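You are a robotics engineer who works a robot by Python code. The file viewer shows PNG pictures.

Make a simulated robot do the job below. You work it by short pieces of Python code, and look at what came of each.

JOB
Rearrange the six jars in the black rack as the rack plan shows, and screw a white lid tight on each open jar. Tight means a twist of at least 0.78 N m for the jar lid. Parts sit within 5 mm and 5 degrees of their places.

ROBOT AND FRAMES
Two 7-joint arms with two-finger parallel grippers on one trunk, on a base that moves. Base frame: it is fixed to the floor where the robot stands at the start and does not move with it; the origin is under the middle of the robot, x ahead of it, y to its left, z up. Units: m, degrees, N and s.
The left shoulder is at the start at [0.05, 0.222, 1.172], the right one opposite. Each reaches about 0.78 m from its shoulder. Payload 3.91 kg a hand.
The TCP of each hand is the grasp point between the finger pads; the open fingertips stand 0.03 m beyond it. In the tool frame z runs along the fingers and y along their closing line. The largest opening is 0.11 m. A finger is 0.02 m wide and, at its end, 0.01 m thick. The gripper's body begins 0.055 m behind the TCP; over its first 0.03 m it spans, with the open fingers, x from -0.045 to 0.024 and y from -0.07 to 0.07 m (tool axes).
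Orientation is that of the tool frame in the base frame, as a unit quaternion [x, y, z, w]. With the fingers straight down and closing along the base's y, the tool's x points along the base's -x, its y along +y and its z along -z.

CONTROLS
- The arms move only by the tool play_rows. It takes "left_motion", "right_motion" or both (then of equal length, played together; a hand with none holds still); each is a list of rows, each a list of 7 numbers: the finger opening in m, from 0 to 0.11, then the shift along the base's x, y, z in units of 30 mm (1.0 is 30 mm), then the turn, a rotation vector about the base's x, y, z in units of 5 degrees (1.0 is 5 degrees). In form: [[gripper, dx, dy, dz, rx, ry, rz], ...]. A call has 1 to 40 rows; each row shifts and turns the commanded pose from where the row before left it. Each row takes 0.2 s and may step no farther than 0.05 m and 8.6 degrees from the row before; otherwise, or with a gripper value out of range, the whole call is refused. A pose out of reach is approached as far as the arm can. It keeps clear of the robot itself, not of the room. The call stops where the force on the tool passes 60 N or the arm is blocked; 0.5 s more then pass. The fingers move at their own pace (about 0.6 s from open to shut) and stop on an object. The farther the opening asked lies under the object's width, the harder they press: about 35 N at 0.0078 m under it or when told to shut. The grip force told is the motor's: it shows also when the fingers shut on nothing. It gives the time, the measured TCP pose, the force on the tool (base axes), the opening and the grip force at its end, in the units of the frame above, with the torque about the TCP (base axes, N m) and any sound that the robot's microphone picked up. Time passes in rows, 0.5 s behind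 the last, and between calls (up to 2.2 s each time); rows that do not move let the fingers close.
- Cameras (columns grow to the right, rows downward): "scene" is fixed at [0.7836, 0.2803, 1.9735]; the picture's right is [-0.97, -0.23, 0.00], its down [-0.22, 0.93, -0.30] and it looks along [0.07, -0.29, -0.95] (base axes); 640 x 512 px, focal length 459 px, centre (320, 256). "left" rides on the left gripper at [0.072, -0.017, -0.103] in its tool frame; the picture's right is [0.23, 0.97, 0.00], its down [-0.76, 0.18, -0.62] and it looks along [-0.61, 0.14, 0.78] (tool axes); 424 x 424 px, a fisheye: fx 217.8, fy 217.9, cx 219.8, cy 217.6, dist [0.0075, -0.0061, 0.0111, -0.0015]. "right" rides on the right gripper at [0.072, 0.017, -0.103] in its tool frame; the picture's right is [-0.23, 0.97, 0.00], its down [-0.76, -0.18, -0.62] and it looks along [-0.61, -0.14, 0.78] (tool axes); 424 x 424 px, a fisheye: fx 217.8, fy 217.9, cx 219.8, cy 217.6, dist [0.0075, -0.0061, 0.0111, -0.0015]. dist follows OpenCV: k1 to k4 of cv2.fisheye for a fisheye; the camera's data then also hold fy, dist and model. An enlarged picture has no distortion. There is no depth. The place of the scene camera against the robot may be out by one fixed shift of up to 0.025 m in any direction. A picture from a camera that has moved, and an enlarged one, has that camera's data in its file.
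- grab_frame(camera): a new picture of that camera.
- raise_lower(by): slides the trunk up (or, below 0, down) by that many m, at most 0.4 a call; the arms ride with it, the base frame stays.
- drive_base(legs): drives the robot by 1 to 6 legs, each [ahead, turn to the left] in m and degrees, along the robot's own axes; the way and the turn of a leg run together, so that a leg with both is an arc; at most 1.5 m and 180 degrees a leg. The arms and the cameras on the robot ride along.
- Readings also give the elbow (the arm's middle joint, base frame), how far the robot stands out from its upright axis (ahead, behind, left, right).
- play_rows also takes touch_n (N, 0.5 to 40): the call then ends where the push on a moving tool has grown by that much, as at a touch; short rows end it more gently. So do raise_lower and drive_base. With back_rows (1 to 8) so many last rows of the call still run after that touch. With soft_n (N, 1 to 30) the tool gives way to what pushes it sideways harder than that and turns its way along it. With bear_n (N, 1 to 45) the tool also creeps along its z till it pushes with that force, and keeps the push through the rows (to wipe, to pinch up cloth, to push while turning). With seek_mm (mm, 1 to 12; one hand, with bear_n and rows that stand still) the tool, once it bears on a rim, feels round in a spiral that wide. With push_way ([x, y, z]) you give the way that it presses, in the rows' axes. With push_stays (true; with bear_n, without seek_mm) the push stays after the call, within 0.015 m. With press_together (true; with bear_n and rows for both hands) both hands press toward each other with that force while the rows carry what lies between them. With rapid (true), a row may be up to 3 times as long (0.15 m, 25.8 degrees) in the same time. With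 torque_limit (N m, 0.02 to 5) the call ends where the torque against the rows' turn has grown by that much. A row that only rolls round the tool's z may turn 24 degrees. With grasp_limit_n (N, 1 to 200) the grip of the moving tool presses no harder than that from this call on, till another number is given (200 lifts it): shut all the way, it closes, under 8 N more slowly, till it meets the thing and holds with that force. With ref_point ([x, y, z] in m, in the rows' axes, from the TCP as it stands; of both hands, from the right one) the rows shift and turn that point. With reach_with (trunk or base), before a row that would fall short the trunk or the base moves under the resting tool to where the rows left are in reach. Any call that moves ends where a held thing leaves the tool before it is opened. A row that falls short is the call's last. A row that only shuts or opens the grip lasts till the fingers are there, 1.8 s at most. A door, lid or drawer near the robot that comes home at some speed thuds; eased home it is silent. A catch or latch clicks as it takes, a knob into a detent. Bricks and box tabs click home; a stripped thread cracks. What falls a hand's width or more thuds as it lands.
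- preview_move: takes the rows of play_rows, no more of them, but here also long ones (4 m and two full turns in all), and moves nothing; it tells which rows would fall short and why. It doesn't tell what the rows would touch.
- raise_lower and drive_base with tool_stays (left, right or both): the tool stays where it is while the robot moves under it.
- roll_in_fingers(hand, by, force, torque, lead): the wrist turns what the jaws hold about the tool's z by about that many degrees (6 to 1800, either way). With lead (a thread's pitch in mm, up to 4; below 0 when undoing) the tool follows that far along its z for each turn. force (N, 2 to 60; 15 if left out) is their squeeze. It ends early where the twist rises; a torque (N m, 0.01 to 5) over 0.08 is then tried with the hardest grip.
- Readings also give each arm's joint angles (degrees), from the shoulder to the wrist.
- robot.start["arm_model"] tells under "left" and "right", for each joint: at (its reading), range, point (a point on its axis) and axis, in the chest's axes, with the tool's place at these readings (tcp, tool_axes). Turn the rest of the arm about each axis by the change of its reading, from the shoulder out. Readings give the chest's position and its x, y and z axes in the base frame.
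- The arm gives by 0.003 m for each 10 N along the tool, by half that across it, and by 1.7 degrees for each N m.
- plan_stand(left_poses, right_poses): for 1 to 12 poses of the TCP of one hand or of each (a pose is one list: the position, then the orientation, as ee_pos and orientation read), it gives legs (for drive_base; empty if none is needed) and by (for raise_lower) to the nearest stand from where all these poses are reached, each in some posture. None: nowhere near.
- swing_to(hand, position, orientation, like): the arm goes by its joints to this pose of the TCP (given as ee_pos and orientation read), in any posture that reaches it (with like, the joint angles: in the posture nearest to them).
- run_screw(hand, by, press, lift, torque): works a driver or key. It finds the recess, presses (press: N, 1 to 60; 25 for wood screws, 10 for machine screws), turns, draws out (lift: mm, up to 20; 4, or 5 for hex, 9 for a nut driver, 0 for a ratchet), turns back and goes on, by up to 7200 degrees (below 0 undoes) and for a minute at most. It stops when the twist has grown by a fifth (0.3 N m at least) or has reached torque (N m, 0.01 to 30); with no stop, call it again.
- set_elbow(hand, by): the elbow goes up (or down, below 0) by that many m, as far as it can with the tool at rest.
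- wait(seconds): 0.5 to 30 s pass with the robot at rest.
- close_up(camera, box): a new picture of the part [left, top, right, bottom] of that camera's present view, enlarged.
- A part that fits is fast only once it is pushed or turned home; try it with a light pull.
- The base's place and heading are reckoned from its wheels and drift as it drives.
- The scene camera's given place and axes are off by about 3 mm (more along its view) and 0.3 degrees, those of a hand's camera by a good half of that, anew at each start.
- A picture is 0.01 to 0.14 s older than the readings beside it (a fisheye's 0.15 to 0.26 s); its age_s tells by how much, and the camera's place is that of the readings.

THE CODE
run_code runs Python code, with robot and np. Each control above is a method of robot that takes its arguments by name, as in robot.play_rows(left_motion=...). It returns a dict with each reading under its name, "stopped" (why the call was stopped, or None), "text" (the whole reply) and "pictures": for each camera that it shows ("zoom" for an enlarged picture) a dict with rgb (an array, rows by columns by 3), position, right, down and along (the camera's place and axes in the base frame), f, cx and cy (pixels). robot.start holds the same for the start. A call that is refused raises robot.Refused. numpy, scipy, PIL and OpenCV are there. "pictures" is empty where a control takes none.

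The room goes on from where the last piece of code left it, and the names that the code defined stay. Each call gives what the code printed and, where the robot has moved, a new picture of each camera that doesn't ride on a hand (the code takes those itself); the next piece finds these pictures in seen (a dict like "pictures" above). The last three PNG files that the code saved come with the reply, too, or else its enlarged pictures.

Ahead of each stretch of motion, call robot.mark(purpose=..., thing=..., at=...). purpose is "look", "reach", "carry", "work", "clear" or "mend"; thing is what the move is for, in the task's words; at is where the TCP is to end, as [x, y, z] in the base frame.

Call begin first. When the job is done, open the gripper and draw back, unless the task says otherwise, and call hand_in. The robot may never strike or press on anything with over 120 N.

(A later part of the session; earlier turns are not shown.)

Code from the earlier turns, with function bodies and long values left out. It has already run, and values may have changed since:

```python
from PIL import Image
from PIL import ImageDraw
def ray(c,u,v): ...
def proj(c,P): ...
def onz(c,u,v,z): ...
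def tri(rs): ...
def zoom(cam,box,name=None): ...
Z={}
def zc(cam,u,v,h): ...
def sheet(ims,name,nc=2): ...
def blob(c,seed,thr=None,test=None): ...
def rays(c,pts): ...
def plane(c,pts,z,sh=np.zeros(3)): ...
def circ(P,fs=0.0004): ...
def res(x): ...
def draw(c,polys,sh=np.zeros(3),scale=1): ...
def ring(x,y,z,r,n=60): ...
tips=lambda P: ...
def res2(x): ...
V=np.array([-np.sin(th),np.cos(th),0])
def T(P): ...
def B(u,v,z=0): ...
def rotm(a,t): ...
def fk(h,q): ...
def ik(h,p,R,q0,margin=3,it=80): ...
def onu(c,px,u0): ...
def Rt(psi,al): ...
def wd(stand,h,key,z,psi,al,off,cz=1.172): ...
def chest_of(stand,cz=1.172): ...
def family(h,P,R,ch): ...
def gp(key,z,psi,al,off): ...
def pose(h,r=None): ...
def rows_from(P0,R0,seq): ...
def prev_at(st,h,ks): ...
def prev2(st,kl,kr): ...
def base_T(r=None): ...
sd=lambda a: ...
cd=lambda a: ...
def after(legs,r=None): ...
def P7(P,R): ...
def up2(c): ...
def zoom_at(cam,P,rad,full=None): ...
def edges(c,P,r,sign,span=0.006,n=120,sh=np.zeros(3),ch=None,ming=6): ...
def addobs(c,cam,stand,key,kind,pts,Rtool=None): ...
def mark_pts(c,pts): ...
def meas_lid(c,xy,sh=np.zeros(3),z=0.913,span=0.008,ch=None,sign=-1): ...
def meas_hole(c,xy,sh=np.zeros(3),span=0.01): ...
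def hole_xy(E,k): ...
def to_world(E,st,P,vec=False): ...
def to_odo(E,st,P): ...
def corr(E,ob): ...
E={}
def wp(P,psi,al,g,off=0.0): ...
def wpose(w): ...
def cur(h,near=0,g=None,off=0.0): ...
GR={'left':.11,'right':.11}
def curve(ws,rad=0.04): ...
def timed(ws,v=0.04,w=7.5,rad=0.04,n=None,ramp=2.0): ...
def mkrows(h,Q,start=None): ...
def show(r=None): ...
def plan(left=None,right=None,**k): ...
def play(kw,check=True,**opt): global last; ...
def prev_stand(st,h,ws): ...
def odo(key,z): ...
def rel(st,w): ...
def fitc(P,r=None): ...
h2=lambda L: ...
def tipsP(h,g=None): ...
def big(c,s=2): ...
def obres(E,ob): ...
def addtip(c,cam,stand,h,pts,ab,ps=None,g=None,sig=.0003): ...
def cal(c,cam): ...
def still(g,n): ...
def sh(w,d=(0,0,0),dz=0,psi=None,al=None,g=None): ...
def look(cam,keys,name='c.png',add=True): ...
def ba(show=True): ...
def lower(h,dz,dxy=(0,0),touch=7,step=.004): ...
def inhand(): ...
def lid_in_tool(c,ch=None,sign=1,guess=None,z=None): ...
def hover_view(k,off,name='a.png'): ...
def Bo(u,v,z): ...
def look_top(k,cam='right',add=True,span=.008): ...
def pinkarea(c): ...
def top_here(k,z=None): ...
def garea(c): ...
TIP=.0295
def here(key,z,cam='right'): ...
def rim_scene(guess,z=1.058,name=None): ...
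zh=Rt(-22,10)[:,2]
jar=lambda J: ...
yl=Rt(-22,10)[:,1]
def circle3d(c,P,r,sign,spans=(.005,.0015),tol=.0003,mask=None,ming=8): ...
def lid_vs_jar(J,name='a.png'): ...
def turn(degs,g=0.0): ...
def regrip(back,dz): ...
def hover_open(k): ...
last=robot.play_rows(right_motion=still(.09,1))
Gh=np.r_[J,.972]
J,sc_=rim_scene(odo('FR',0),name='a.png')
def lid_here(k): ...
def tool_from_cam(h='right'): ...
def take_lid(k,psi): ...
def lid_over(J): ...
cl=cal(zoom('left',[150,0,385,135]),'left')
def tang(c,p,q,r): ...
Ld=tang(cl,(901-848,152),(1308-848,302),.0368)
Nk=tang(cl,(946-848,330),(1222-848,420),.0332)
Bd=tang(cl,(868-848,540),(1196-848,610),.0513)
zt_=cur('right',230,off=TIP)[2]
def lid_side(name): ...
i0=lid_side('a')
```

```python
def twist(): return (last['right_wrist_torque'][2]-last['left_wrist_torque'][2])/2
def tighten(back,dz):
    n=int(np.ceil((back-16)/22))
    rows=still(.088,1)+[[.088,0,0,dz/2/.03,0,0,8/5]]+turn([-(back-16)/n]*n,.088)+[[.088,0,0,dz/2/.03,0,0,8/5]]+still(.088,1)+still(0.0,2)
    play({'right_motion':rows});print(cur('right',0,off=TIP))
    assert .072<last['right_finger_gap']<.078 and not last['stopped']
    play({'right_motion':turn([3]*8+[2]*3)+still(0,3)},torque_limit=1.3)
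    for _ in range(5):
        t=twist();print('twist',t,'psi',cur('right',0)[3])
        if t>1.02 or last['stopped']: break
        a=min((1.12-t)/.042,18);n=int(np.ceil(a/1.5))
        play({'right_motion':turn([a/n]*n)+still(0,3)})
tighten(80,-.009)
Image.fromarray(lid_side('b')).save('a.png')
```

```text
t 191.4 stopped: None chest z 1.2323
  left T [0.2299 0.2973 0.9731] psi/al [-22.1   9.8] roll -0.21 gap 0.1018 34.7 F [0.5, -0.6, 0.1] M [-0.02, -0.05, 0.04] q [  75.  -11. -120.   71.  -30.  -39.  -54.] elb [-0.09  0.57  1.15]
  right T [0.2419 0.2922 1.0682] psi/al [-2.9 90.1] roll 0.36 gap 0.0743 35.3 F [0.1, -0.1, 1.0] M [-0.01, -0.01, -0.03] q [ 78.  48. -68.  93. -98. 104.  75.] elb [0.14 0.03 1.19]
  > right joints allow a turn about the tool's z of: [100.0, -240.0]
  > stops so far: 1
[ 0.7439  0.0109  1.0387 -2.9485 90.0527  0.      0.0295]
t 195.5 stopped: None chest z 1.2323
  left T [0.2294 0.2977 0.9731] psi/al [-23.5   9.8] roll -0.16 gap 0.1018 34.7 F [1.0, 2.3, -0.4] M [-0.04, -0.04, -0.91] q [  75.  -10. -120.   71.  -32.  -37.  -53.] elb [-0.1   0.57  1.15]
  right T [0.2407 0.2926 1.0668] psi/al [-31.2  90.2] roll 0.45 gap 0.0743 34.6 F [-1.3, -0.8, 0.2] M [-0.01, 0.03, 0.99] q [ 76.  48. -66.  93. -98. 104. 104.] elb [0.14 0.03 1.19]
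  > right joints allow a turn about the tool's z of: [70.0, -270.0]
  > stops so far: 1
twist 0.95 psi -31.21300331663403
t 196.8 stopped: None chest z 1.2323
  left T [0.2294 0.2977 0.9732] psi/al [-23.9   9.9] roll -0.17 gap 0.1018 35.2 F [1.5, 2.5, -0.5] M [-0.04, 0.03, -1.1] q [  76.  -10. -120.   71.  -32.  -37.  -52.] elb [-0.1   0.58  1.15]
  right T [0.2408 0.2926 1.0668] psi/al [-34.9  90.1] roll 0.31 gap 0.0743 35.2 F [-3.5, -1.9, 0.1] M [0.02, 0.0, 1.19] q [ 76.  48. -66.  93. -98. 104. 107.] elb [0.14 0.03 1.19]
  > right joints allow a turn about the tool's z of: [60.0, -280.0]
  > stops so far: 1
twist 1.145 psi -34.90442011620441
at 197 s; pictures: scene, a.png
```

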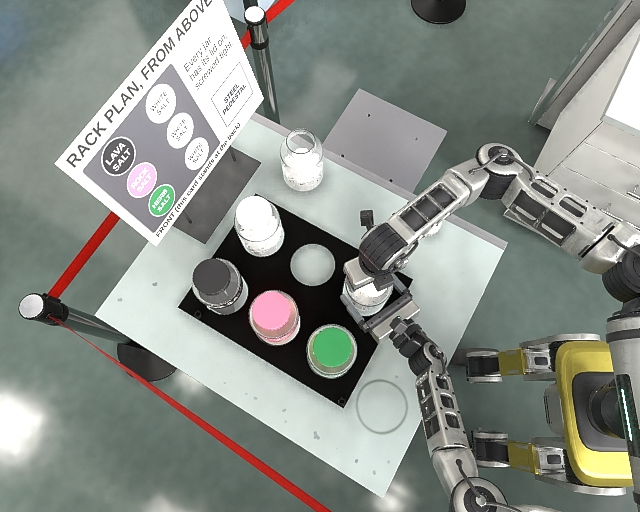

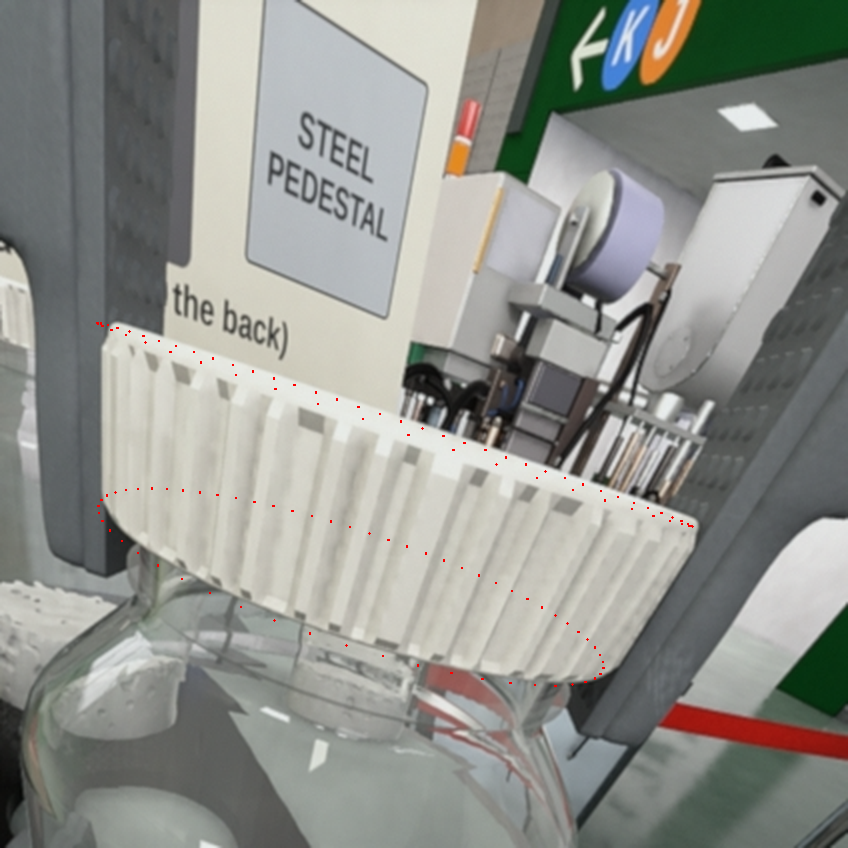

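```python
wg=cur('right',-35,off=TIP);d=odo('MR',0)-np.r_[J-[.001,0],0]
print(robot.preview_move(**plan(right=[wg,sh(wg,dz=.034),sh(wg,d,dz=.034),sh(wg,d,dz=-.004)]))['text'])
robot.mark(purpose='clear',thing='second white salt jar',at=(Gh-.122*zh).round(3).tolist())
last=robot.play_rows(left_motion=still(.11,1));GR['left']=.11
robot.mark(purpose='carry',thing='second closed white salt jar to the middle right hole',at=(pose('right')[0]+d).round(3).tolist())
wlf=cur('left',-22,off=.012);w=cur('right',-35,off=TIP);wg=w.copy()
play(plan(left=[wlf,sh(wlf,-.11*zh)],right=[w,sh(w,dz=.034)],v=.022))
if not last['stopped'] and last['right_wrist_force'][2]<-6:
    w=cur('right',-35,off=TIP);Gd=sh(wg,d,psi=-20)
    play(plan(right=[w,sh(Gd,dz=w[2]-wg[2]),sh(Gd,dz=.019)],v=.025,ramp=4,rad=.012))
    hover_open('MR')
```

```text
every row is in reach
t 199.9 stopped: None chest z 1.234
  left T [0.1294 0.3383 0.9919] psi/al [-21.8   9.9] roll -0.13 gap 0.1099 0.0 F [-0.4, -0.3, -0.4] M [0.01, 0.01, 0.0] q [  80.    4. -123.  103.  -28.  -54.  -61.] elb [-0.12  0.64  1.17]
  right T [0.242  0.2934 1.1023] psi/al [-37.1  89.9] roll -0.05 gap 0.0743 34.5 F [0.0, -0.2, -9.4] M [0.01, 0.0, 0.01] q [ 84.  48. -70.  93. -94. 105. 110.] elb [0.14 0.03 1.22]
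  > left joints allow a turn about the tool's z of: [140.0, -240.0]
  > right joints allow a turn about the tool's z of: [60.0, -280.0]
  > stops so far: 1
t 202.6 stopped: None chest z 1.234
  left T [0.1294 0.3382 0.9918] psi/al [-21.9  10. ] roll -0.17 gap 0.1099 0.0 F [-0.6, -0.3, 0.4] M [0.02, 0.03, 0.0] q [  80.    4. -123.  103.  -28.  -54.  -61.] elb [-0.12  0.64  1.17]
  right T [0.3832 0.292  1.0855] psi/al [-20.1  90.4] roll -0.22 gap 0.0743 35.3 F [-0.5, -0.7, -8.6] M [-0.01, -0.01, 0.0] q [  89.   30.  -74.   41. -102.   99.   60.] elb [0.15 0.12 1.23]
  > right joints allow a turn about the tool's z of: [110.0, -230.0]
  > stops so far: 1
lift 0.01840029585914227 [-1.3022 -1.9427]
at 203 s; pictures: scene, a.png, b.png
```

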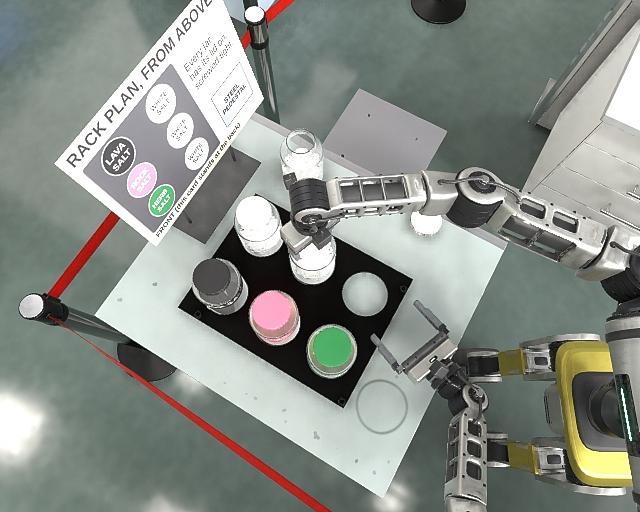

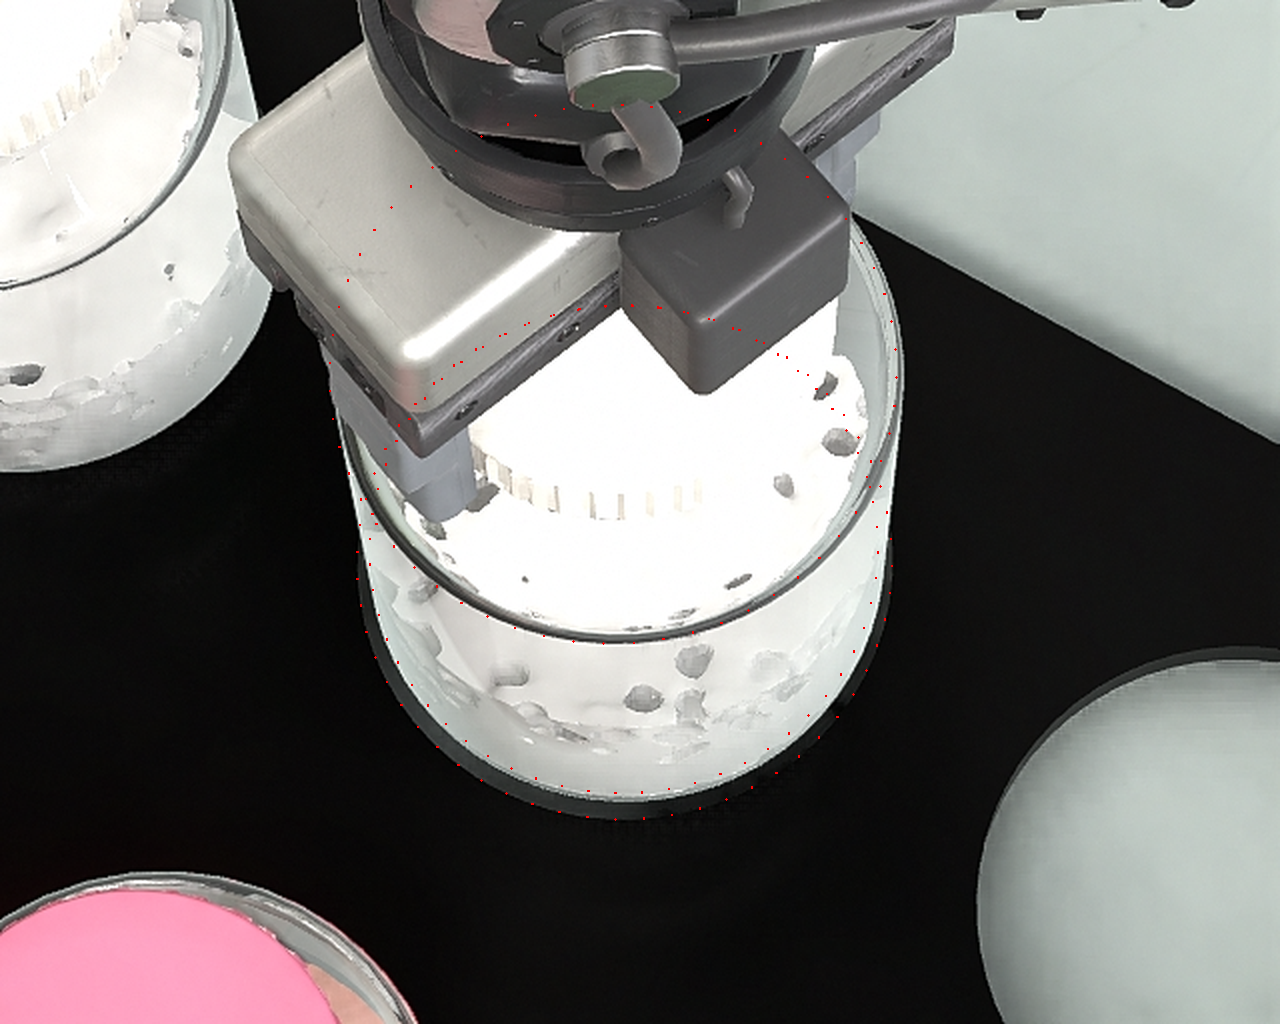

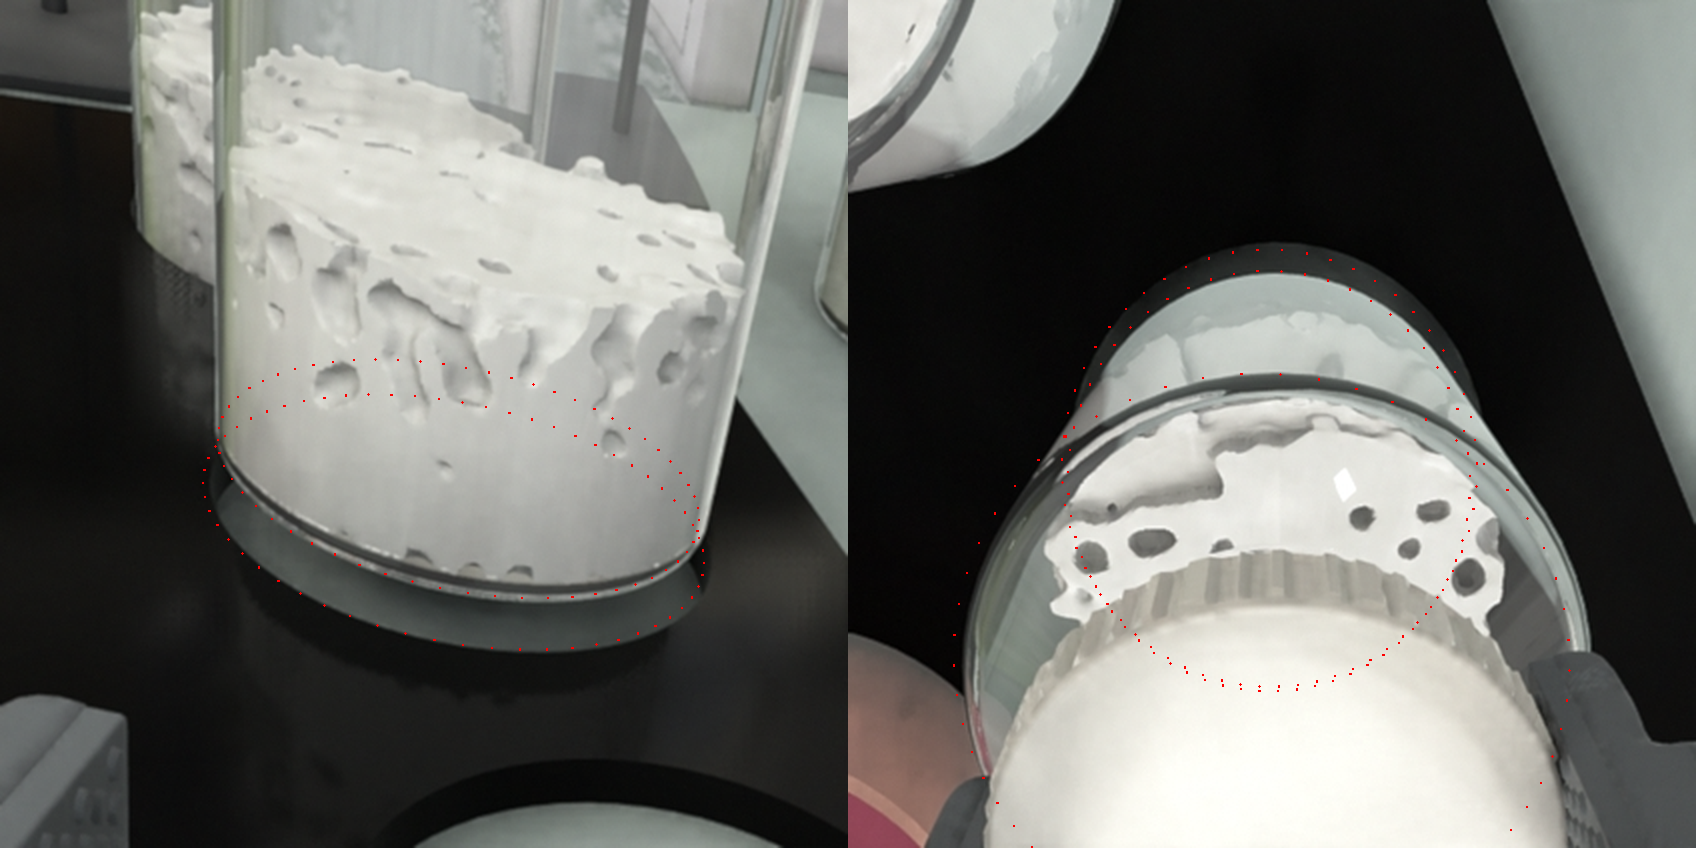

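```python
lower('right',.0235,(0.001,-0.0012),touch=10)
hgt=cur('right',-20,off=TIP)[2]-wg[2];print('height',hgt)
if hgt<.003:
    robot.mark(purpose='clear',thing='second closed white salt jar',at=(pose('right')[0]+[0,0,.045]).round(3).tolist())
    last=robot.play_rows(right_motion=still(.092,1));GR['right']=.092
    G=odo('wB',1.0565);z1=Rt(0,45)[:,2]
    robot.mark(purpose='reach',thing='third open white salt jar',at=(G-.021*z1).round(3).tolist())
    w=cur('right',-20,off=.021)
    play(plan(right=[w,sh(w,dz=.052),wp(G-.07*z1,0,48,.092,.021),wp(G-.045*z1,0,45,.092,.021)],v=.04,w=8,rad=[.018,.02]))
    c=zoom_at('right',odo('wB',1.04),.07);Z['r']=c
    Image.fromarray(draw(cal(c,'right'),jar(G[:2])[:2]+[tipsP('right')],scale=2)).save('b.png')
```

```text
t 204.7 stopped: stopped in row 6 (right hand): the force on the tool changed by as much as was asked; the commanded pose now lies on the row's line, as far along as the tool got chest z 1.2339
  left T [0.1291 0.3381 0.9918] psi/al [-21.8   9.9] roll -0.13 gap 0.1099 0.1 F [-0.5, 0.1, 0.2] M [-0.01, 0.02, 0.02] q [  80.    4. -123.  103.  -28.  -54.  -61.] elb [-0.12  0.64  1.17]
  right T [0.386  0.29   1.0686] psi/al [-20.3  90.4] roll -0.11 gap 0.0743 35.0 F [-0.1, 0.9, -5.6] M [-0.06, 0.06, 0.02] q [  88.   30.  -75.   40. -102.   97.   59.] elb [0.15 0.13 1.23]
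  > right joints allow a turn about the tool's z of: [110.0, -230.0]
  > stops so far: 1
  > stopped in row 6 (right hand): the force on the tool changed by as much as was asked; the commanded pose now lies on the row's line, as far along as the tool got
height 0.0015000001426745957
t 208.4 stopped: None chest z 1.2335
  left T [0.1282 0.3379 0.9917] psi/al [-21.9   9.9] roll -0.2 gap 0.1099 0.0 F [0.0, 0.9, -0.4] M [-0.03, -0.04, -0.01] q [  80.    4. -123.  103.  -28.  -54.  -61.] elb [-0.12  0.64  1.17]
  right T [0.4834 0.0968 1.1043] psi/al [-0.1 45.3] roll 0.24 gap 0.0917 0.1 F [-0.4, 0.2, -0.9] M [-0.01, 0.03, -0.02] q [  82.   66.  -78.   72. -123.   59.   42.] elb [ 0.1  -0.05  1.22]
  > right joints allow a turn about the tool's z of: [130.0, -220.0]
  > stops so far: 1
at 208 s; pictures: scene, b.png
```

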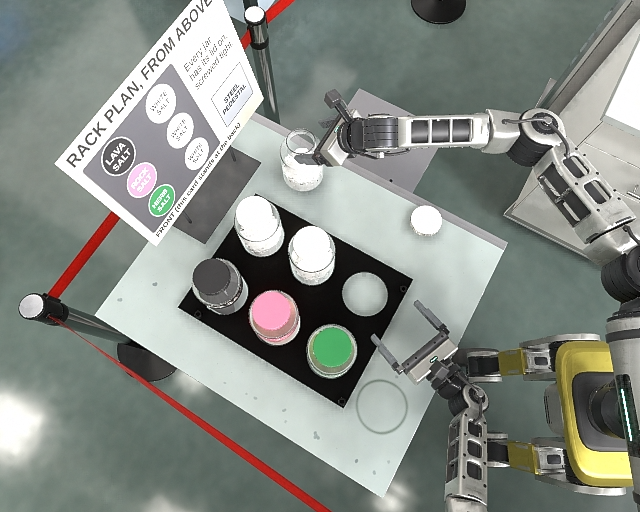

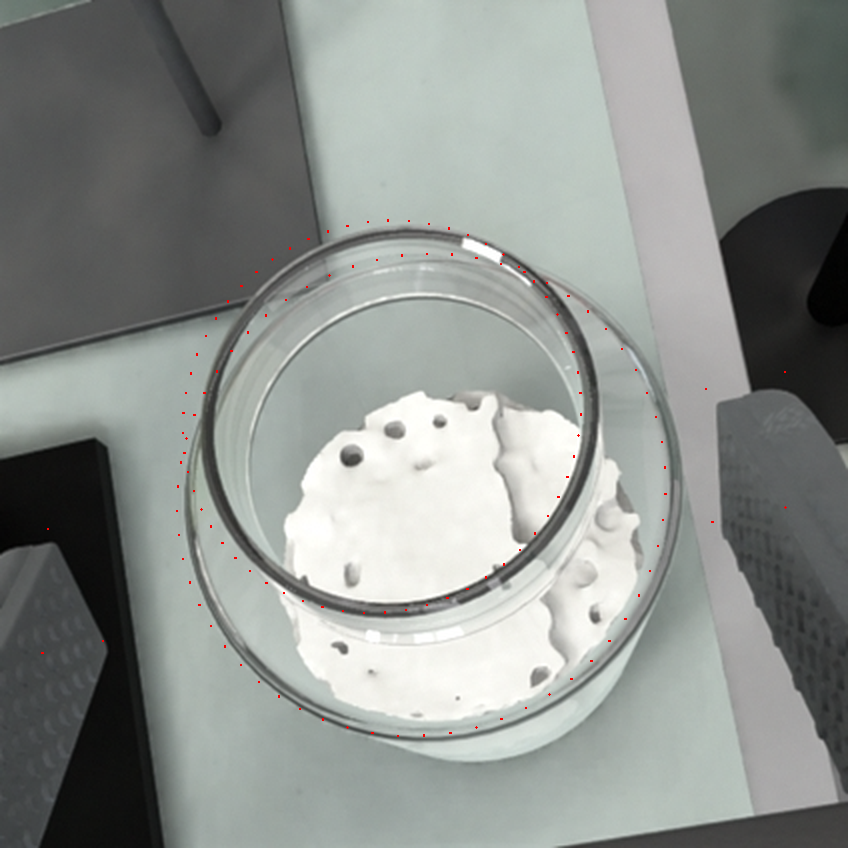

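```python
cc_=cal(Z['r'],'right')
x,e=fitc(plane(cc_,h2([(201,428),(408,227),(600,405),(385,620),(262,285),(545,280),(255,568),(540,550)]),1.058));o=cc_['position']
N=o+(np.r_[x[:2],1.058]-o)*.0334/x[2];P,R=tool_from_cam();print(x,e,N,G,P-pose('right')[0])
w=cur('right',0,off=.021);d=(N-[0,0,.0012])-(P+.021*R[:,2]);G=w[:3]+d;print(G)
G[2]=np.clip(G[2],1.0555,1.058)
kw=plan(right=[w,wp(G,0,45,.082,.021)],v=.02);kw['right_motion']+=still(.082,1)+still(0.0,2)
play(kw)
wg=cur('right',0,off=.021)
a0=inhand();c3=zoom_at('scene',np.r_[E['wB'],1.03],.07);Image.fromarray(big(c3)).save('b.png')
if .064<last['right_finger_gap']<.0685:
    robot.mark(purpose='carry',thing='third open white salt jar to the front right hole',at=wpose(wp(odo('FR',wg[2]),70,45,0,.021))[1].round(3).tolist())
    play(plan(right=[wg,sh(wg,dz=.04)],v=.009))
a1=inhand();sheet([a0['rgb'],a1['rgb']],'a.png')
```

```text
[ 0.9598 -0.2625  0.0336] 0.2505800976566673 [ 0.9593 -0.2625  1.0592] [ 0.9621 -0.2605  1.0565] [-0.0008  0.0008 -0.002 ]
[ 0.9601 -0.2633  1.06  ]
t 210.4 stopped: None chest z 1.2335
  left T [0.1281 0.3378 0.9917] psi/al [-21.9   9.9] roll -0.2 gap 0.1099 0.1 F [1.0, 0.3, 0.3] M [0.0, 0.0, 0.0] q [  80.    4. -123.  103.  -28.  -54.  -61.] elb [-0.12  0.64  1.17]
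  right T [0.5145 0.0943 1.071 ] psi/al [ 0.2 44.8] roll -0.11 gap 0.067 34.8 F [0.2, 0.2, -0.1] M [0.04, -0.02, 0.01] q [  80.   60.  -78.   59. -122.   52.   37.] elb [ 0.11 -0.03  1.21]
  > right joints allow a turn about the tool's z of: [140.0, -210.0]
  > stops so far: 1
t 212.8 stopped: None chest z 1.2333
  left T [0.1303 0.3383 0.9915] psi/al [-21.9  10. ] roll -0.17 gap 0.1099 0.0 F [-0.1, 0.3, 0.3] M [0.03, -0.01, 0.02] q [  80.    4. -123.  103.  -28.  -54.  -61.] elb [-0.12  0.64  1.17]
  right T [0.5147 0.0932 1.1117] psi/al [ 0.  45.1] roll 0.26 gap 0.0671 34.4 F [-0.5, 0.4, -7.7] M [0.03, 0.1, -0.02] q [  84.   60.  -76.   60. -121.   57.   35.] elb [ 0.12 -0.03  1.22]
  > right joints allow a turn about the tool's z of: [140.0, -210.0]
  > stops so far: 1
at 213 s; pictures: scene, b.png, a.png
```

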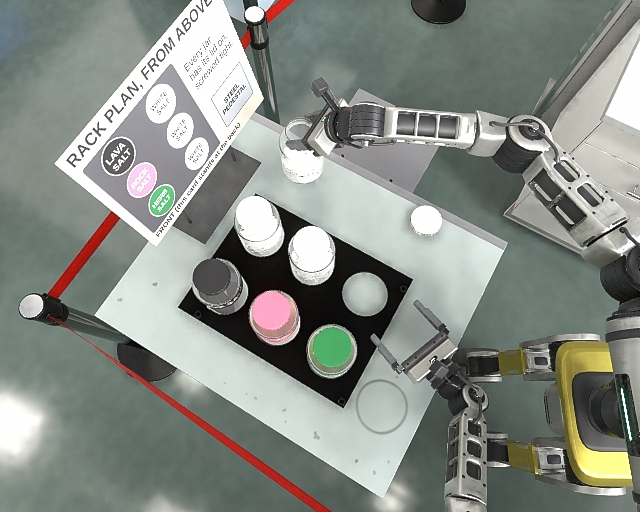

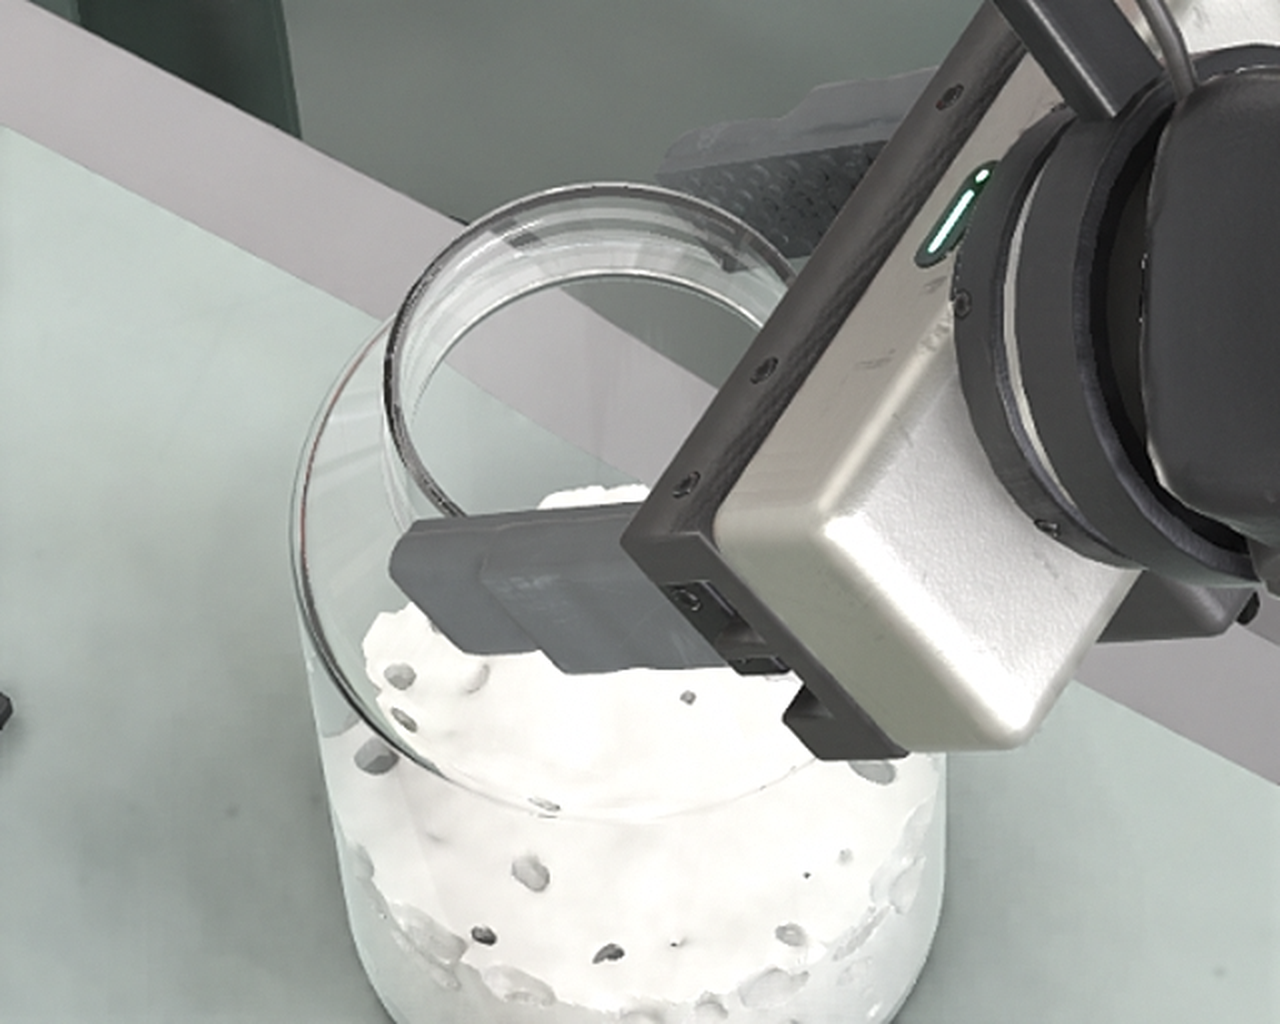

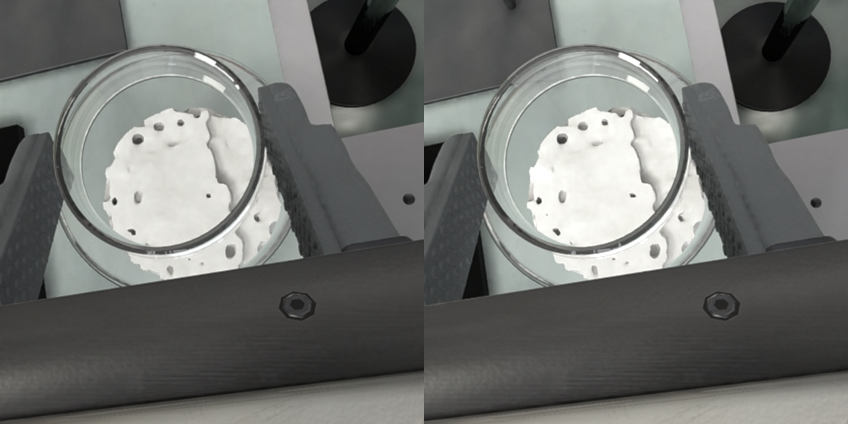

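```python
w=cur('right',0,off=.021);Gd=wp(odo('FR',wg[2]),70,45,0,.021)
play(plan(right=[w,wp(Bo(.29,.135,w[2]),45,45,0,.021),sh(Gd,dz=w[2]-wg[2]),sh(Gd,dz=.019)],v=.026,ramp=4,rad=[.08,.012]))
hover_open('FR')
```

```text
t 217.2 stopped: None chest z 1.2337
  left T [0.1302 0.3386 0.9916] psi/al [-21.9   9.9] roll -0.2 gap 0.1099 0.0 F [-0.9, 0.0, 0.3] M [-0.02, 0.0, -0.05] q [  80.    4. -123.  103.  -29.  -54.  -61.] elb [-0.12  0.64  1.17]
  right T [0.2375 0.2794 1.0898] psi/al [69.9 44.9] roll 0.05 gap 0.0671 34.9 F [-0.4, 0.3, -9.3] M [-0.09, 0.05, 0.03] q [ 79.  79. -79. 117. -90.  46.  -3.] elb [ 0.06 -0.1   1.23]
  > right joints allow a turn about the tool's z of: [170.0, -170.0]
  > stops so far: 1
lift 0.01879116765958111 [ 2.8221 -0.518 ]
at 217 s; pictures: scene, a.png, b.png
```

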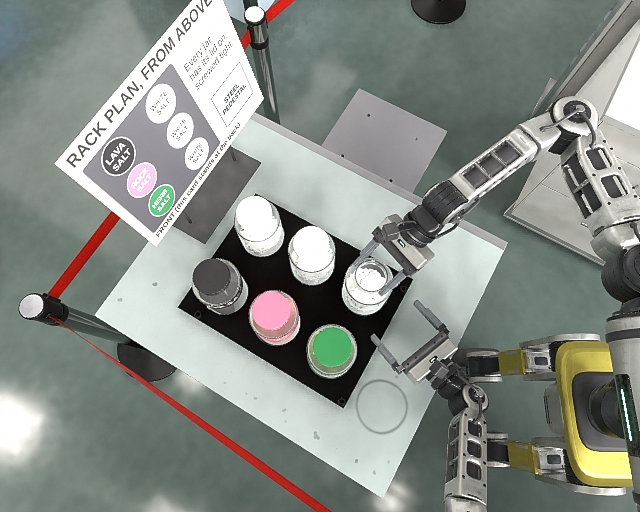

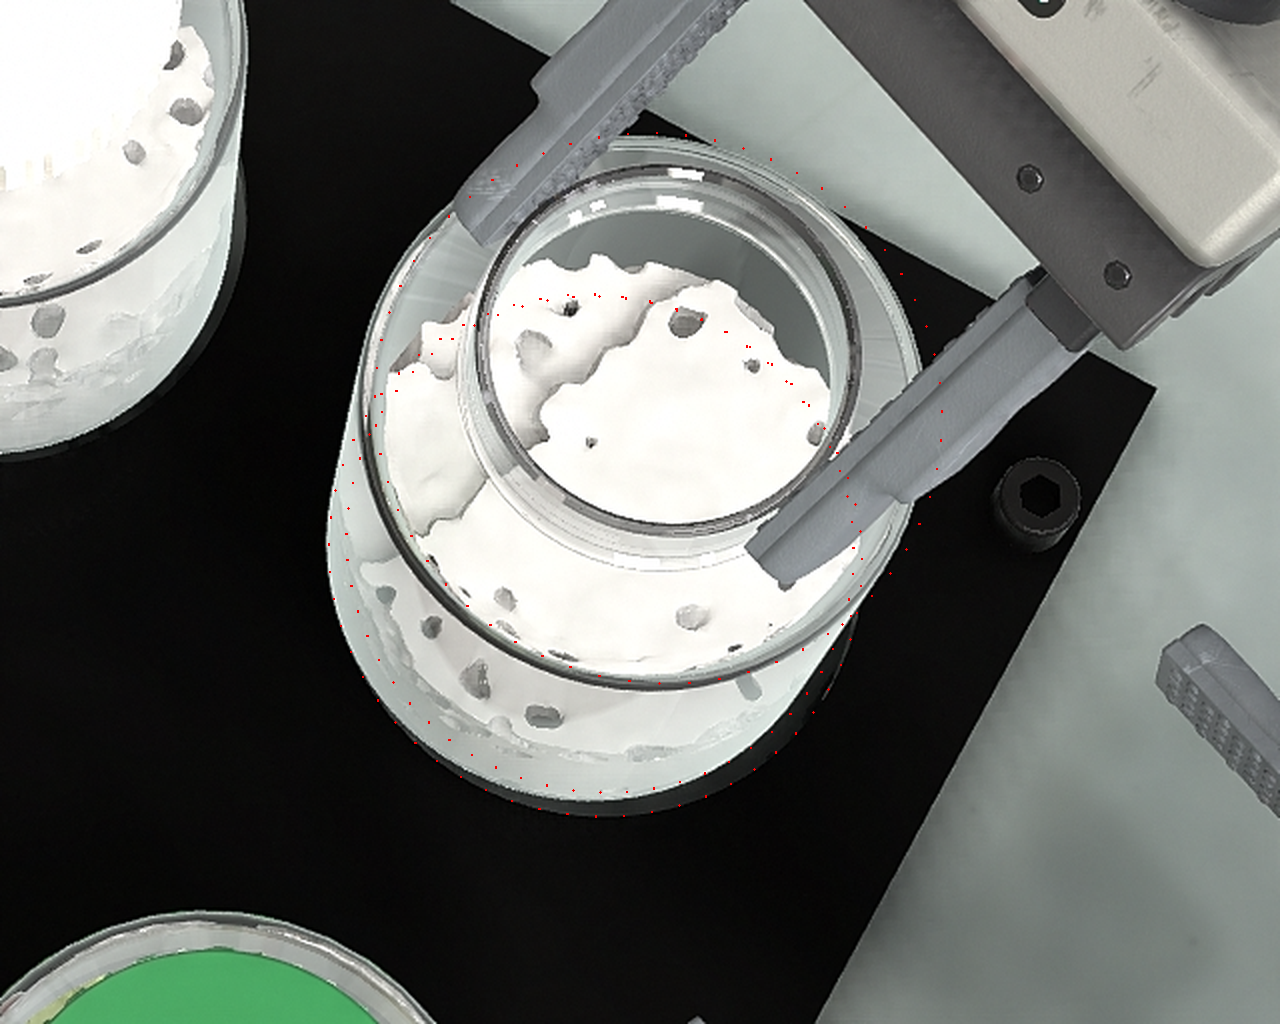

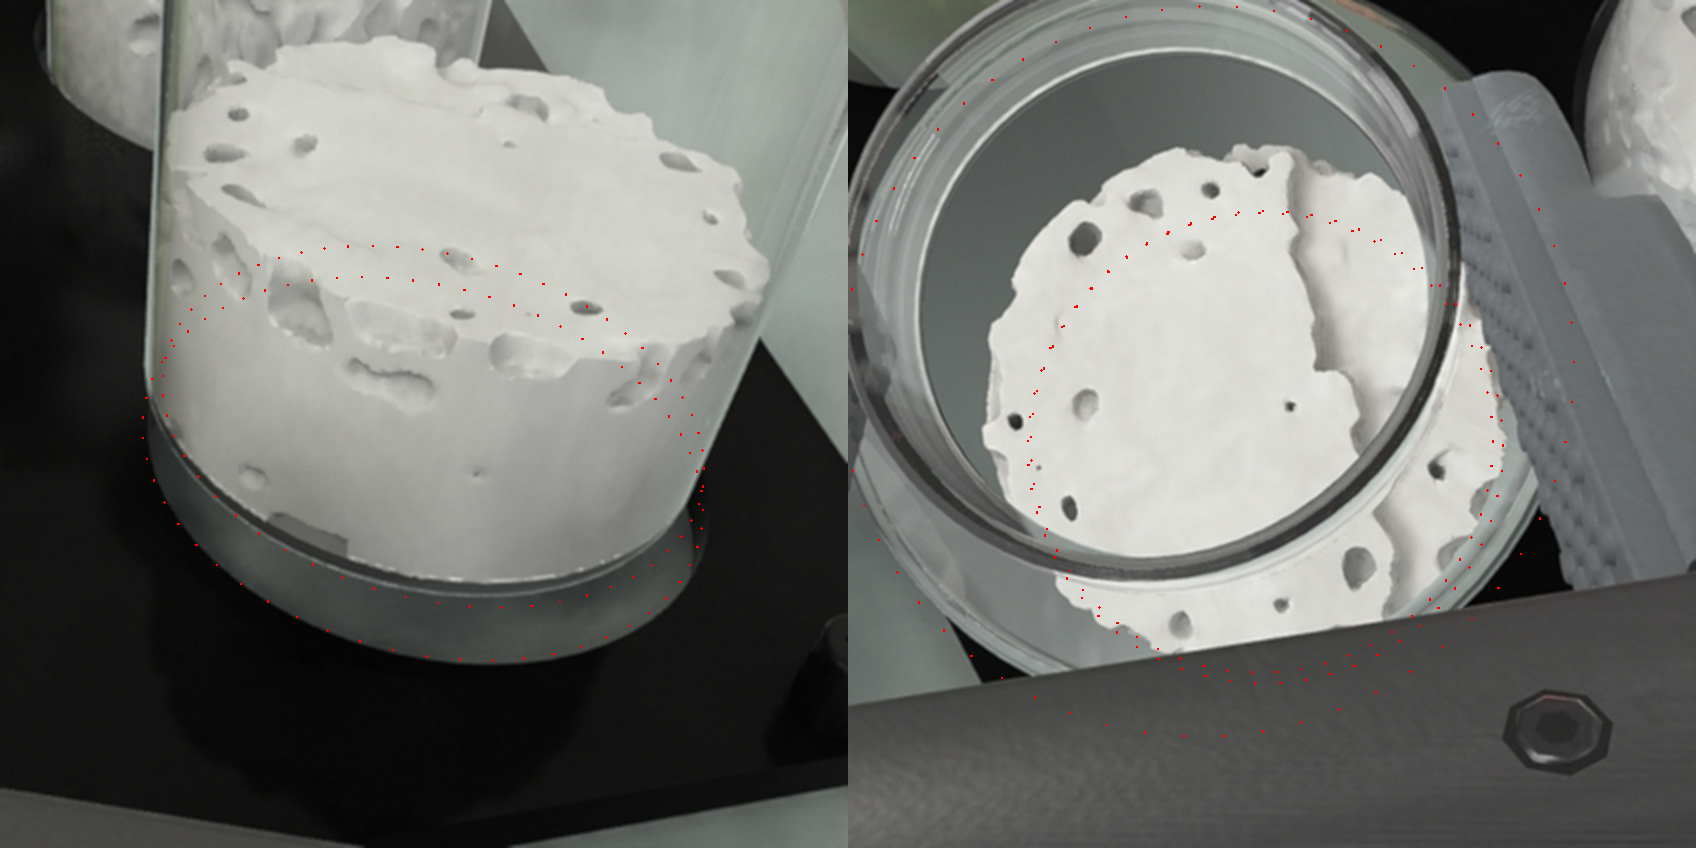

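```python
lower('right',.0235,(-0.0027,-0.0024),touch=10)
hgt=cur('right',70,off=.021)[2]-wg[2];print('height',hgt)
J,sc_=rim_scene(odo('FR',0),name='a.png');print(J,odo('FR',0),sc_)
c=zoom('left',[90,60,320,260]);Image.fromarray(draw(cal(c,'left'),jar(J)+[tipsP('left')],scale=2)).save('b.png')
P,R=tool_from_cam('left');print('jar in left tool frame',R.T@(np.r_[J,.972]-P));P,R=pose('left');print(R.T@(np.r_[J,.972]-P))
```

```text
t 218.8 stopped: None chest z 1.2332
  left T [0.1292 0.338  0.9921] psi/al [-22.    9.9] roll -0.08 gap 0.1099 0.0 F [0.4, 0.7, 1.1] M [0.01, -0.01, 0.0] q [  80.    4. -123.  103.  -29.  -54.  -61.] elb [-0.12  0.64  1.17]
  right T [0.2329 0.278  1.0721] psi/al [69.8 44.4] roll 0.12 gap 0.0671 35.4 F [2.4, -0.5, 1.4] M [0.04, 0.16, -0.04] q [ 76.  80. -80. 118. -92.  42.  -4.] elb [ 0.06 -0.11  1.22]
  > right joints allow a turn about the tool's z of: [170.0, -160.0]
  > stops so far: 1
height 0.0012178160217701794
[0.7422 0.012 ] [0.7422 0.0126 0.    ] -42.96740540204201
jar in left tool frame [0.0003 0.0009 0.1221]
[0.0009 0.0008 0.1214]
at 219 s; pictures: scene, a.png, b.png
```

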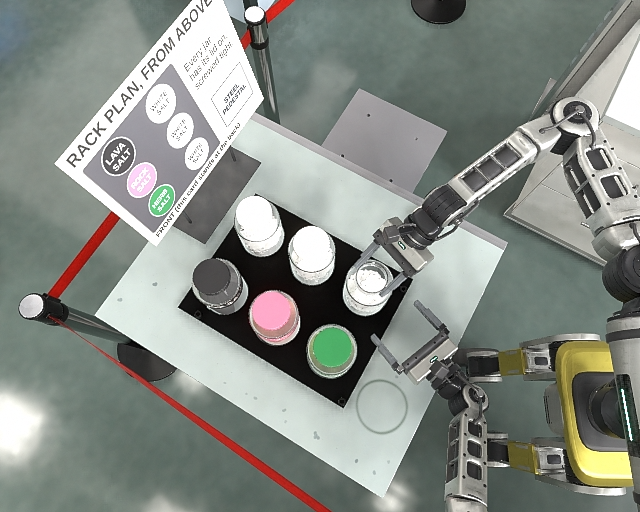

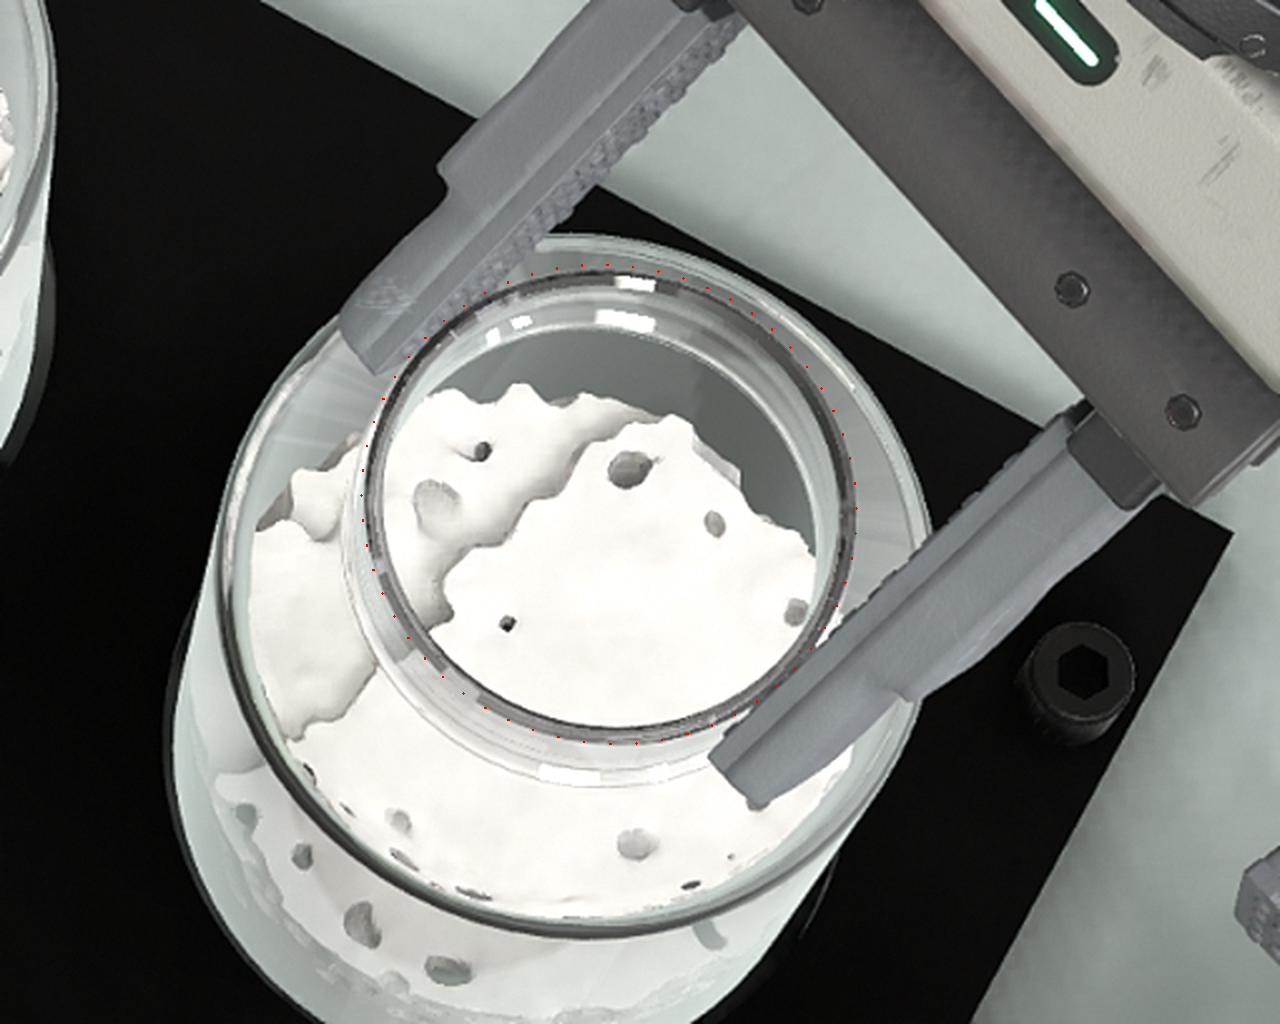

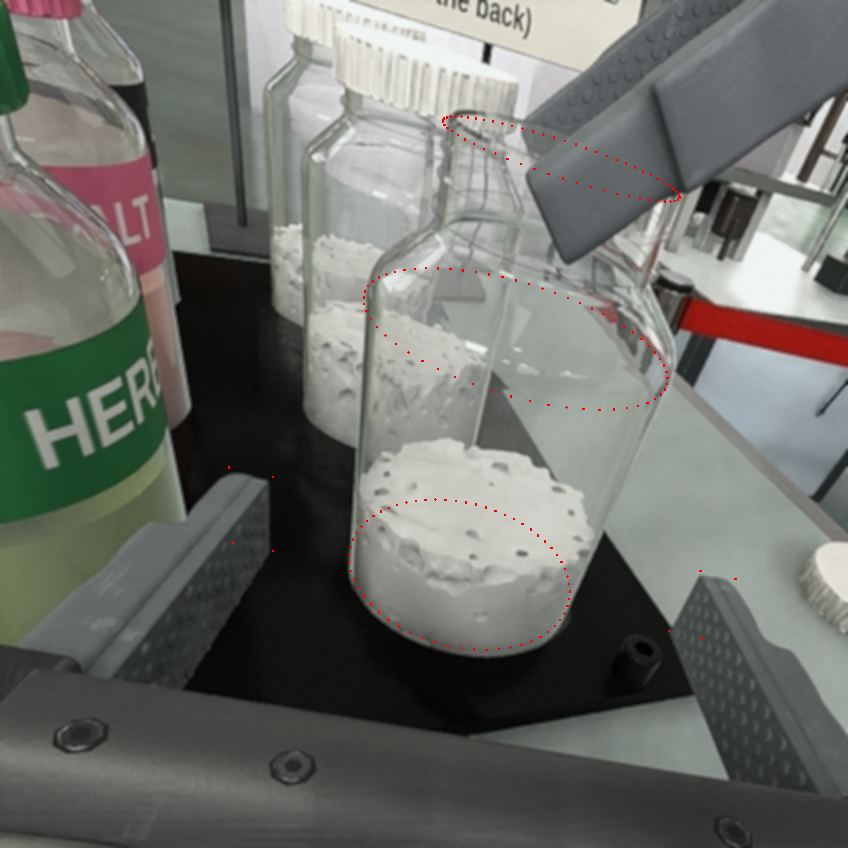

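```python
robot.mark(purpose='clear',thing='third open white salt jar',at=(pose('right')[0]+[0,0,.04]).round(3).tolist())
last=robot.play_rows(right_motion=still(.09,1));GR['right']=.09
G=odo('L1',.902);Gh=np.r_[J,.972]
robot.mark(purpose='reach',thing='third white lid, left hand to the jar',at=(G+[0,0,TIP]).round(3).tolist())
wr=cur('right',70,off=TIP);wlf=cur('left',-22,off=.012);z0=Rt(70,45)[:,2]
kw=plan(right=[wr,sh(wr,-.04*z0,dz=.018,g=.095),wp(G+.02*V+[0,0,.16],165,85,.098,TIP),wp(G+[0,0,.04],205,90,.098,TIP)],left=[wlf,wp(Gh+.0005*yl,-22,10,.11,.012)],v=.04,w=8.3,rad=[.02,.06])
kw['left_motion']+=still(.11,1)+still(0.0,1);kw['right_motion']+=still(.098,2)
play(kw)
J,sc_=rim_scene(odo('FR',0),name='a.png');print(J,odo('FR',0),sc_)
La,Lb=lid_here('L1')
```

```text
t 226.5 stopped: None chest z 1.233
  left T [0.2272 0.297  0.9748] psi/al [-22.1   9.9] roll -0.07 gap 0.1025 34.5 F [-1.3, -0.3, -0.2] M [-0.09, -0.2, -0.05] q [  75.  -10. -118.   72.  -30.  -38.  -56.] elb [-0.1   0.57  1.15]
  right T [0.2006 0.055  0.9678] psi/al [-154.7   90.1] roll -0.24 gap 0.0958 0.1 F [0.5, 0.0, -0.2] M [0.0, 0.02, -0.02] q [  65.   92.  -81.  112.  -96.   75. -154.] elb [ 0.01 -0.15  1.23]
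  > left joints allow a turn about the tool's z of: [140.0, -190.0]
  > right joints allow a turn about the tool's z of: [320.0, -10.0]
  > stops so far: 1
[0.743  0.0134] [0.7422 0.0126 0.    ] -45.001850731313695
L1 map [ 0.6338 -0.2034  0.9155] seen [ 0.6294 -0.2034  0.9155] 0.037193002703908004 [ 0.6302 -0.2035  0.9138] 208
at 227 s; pictures: scene, a.png, b.png
```

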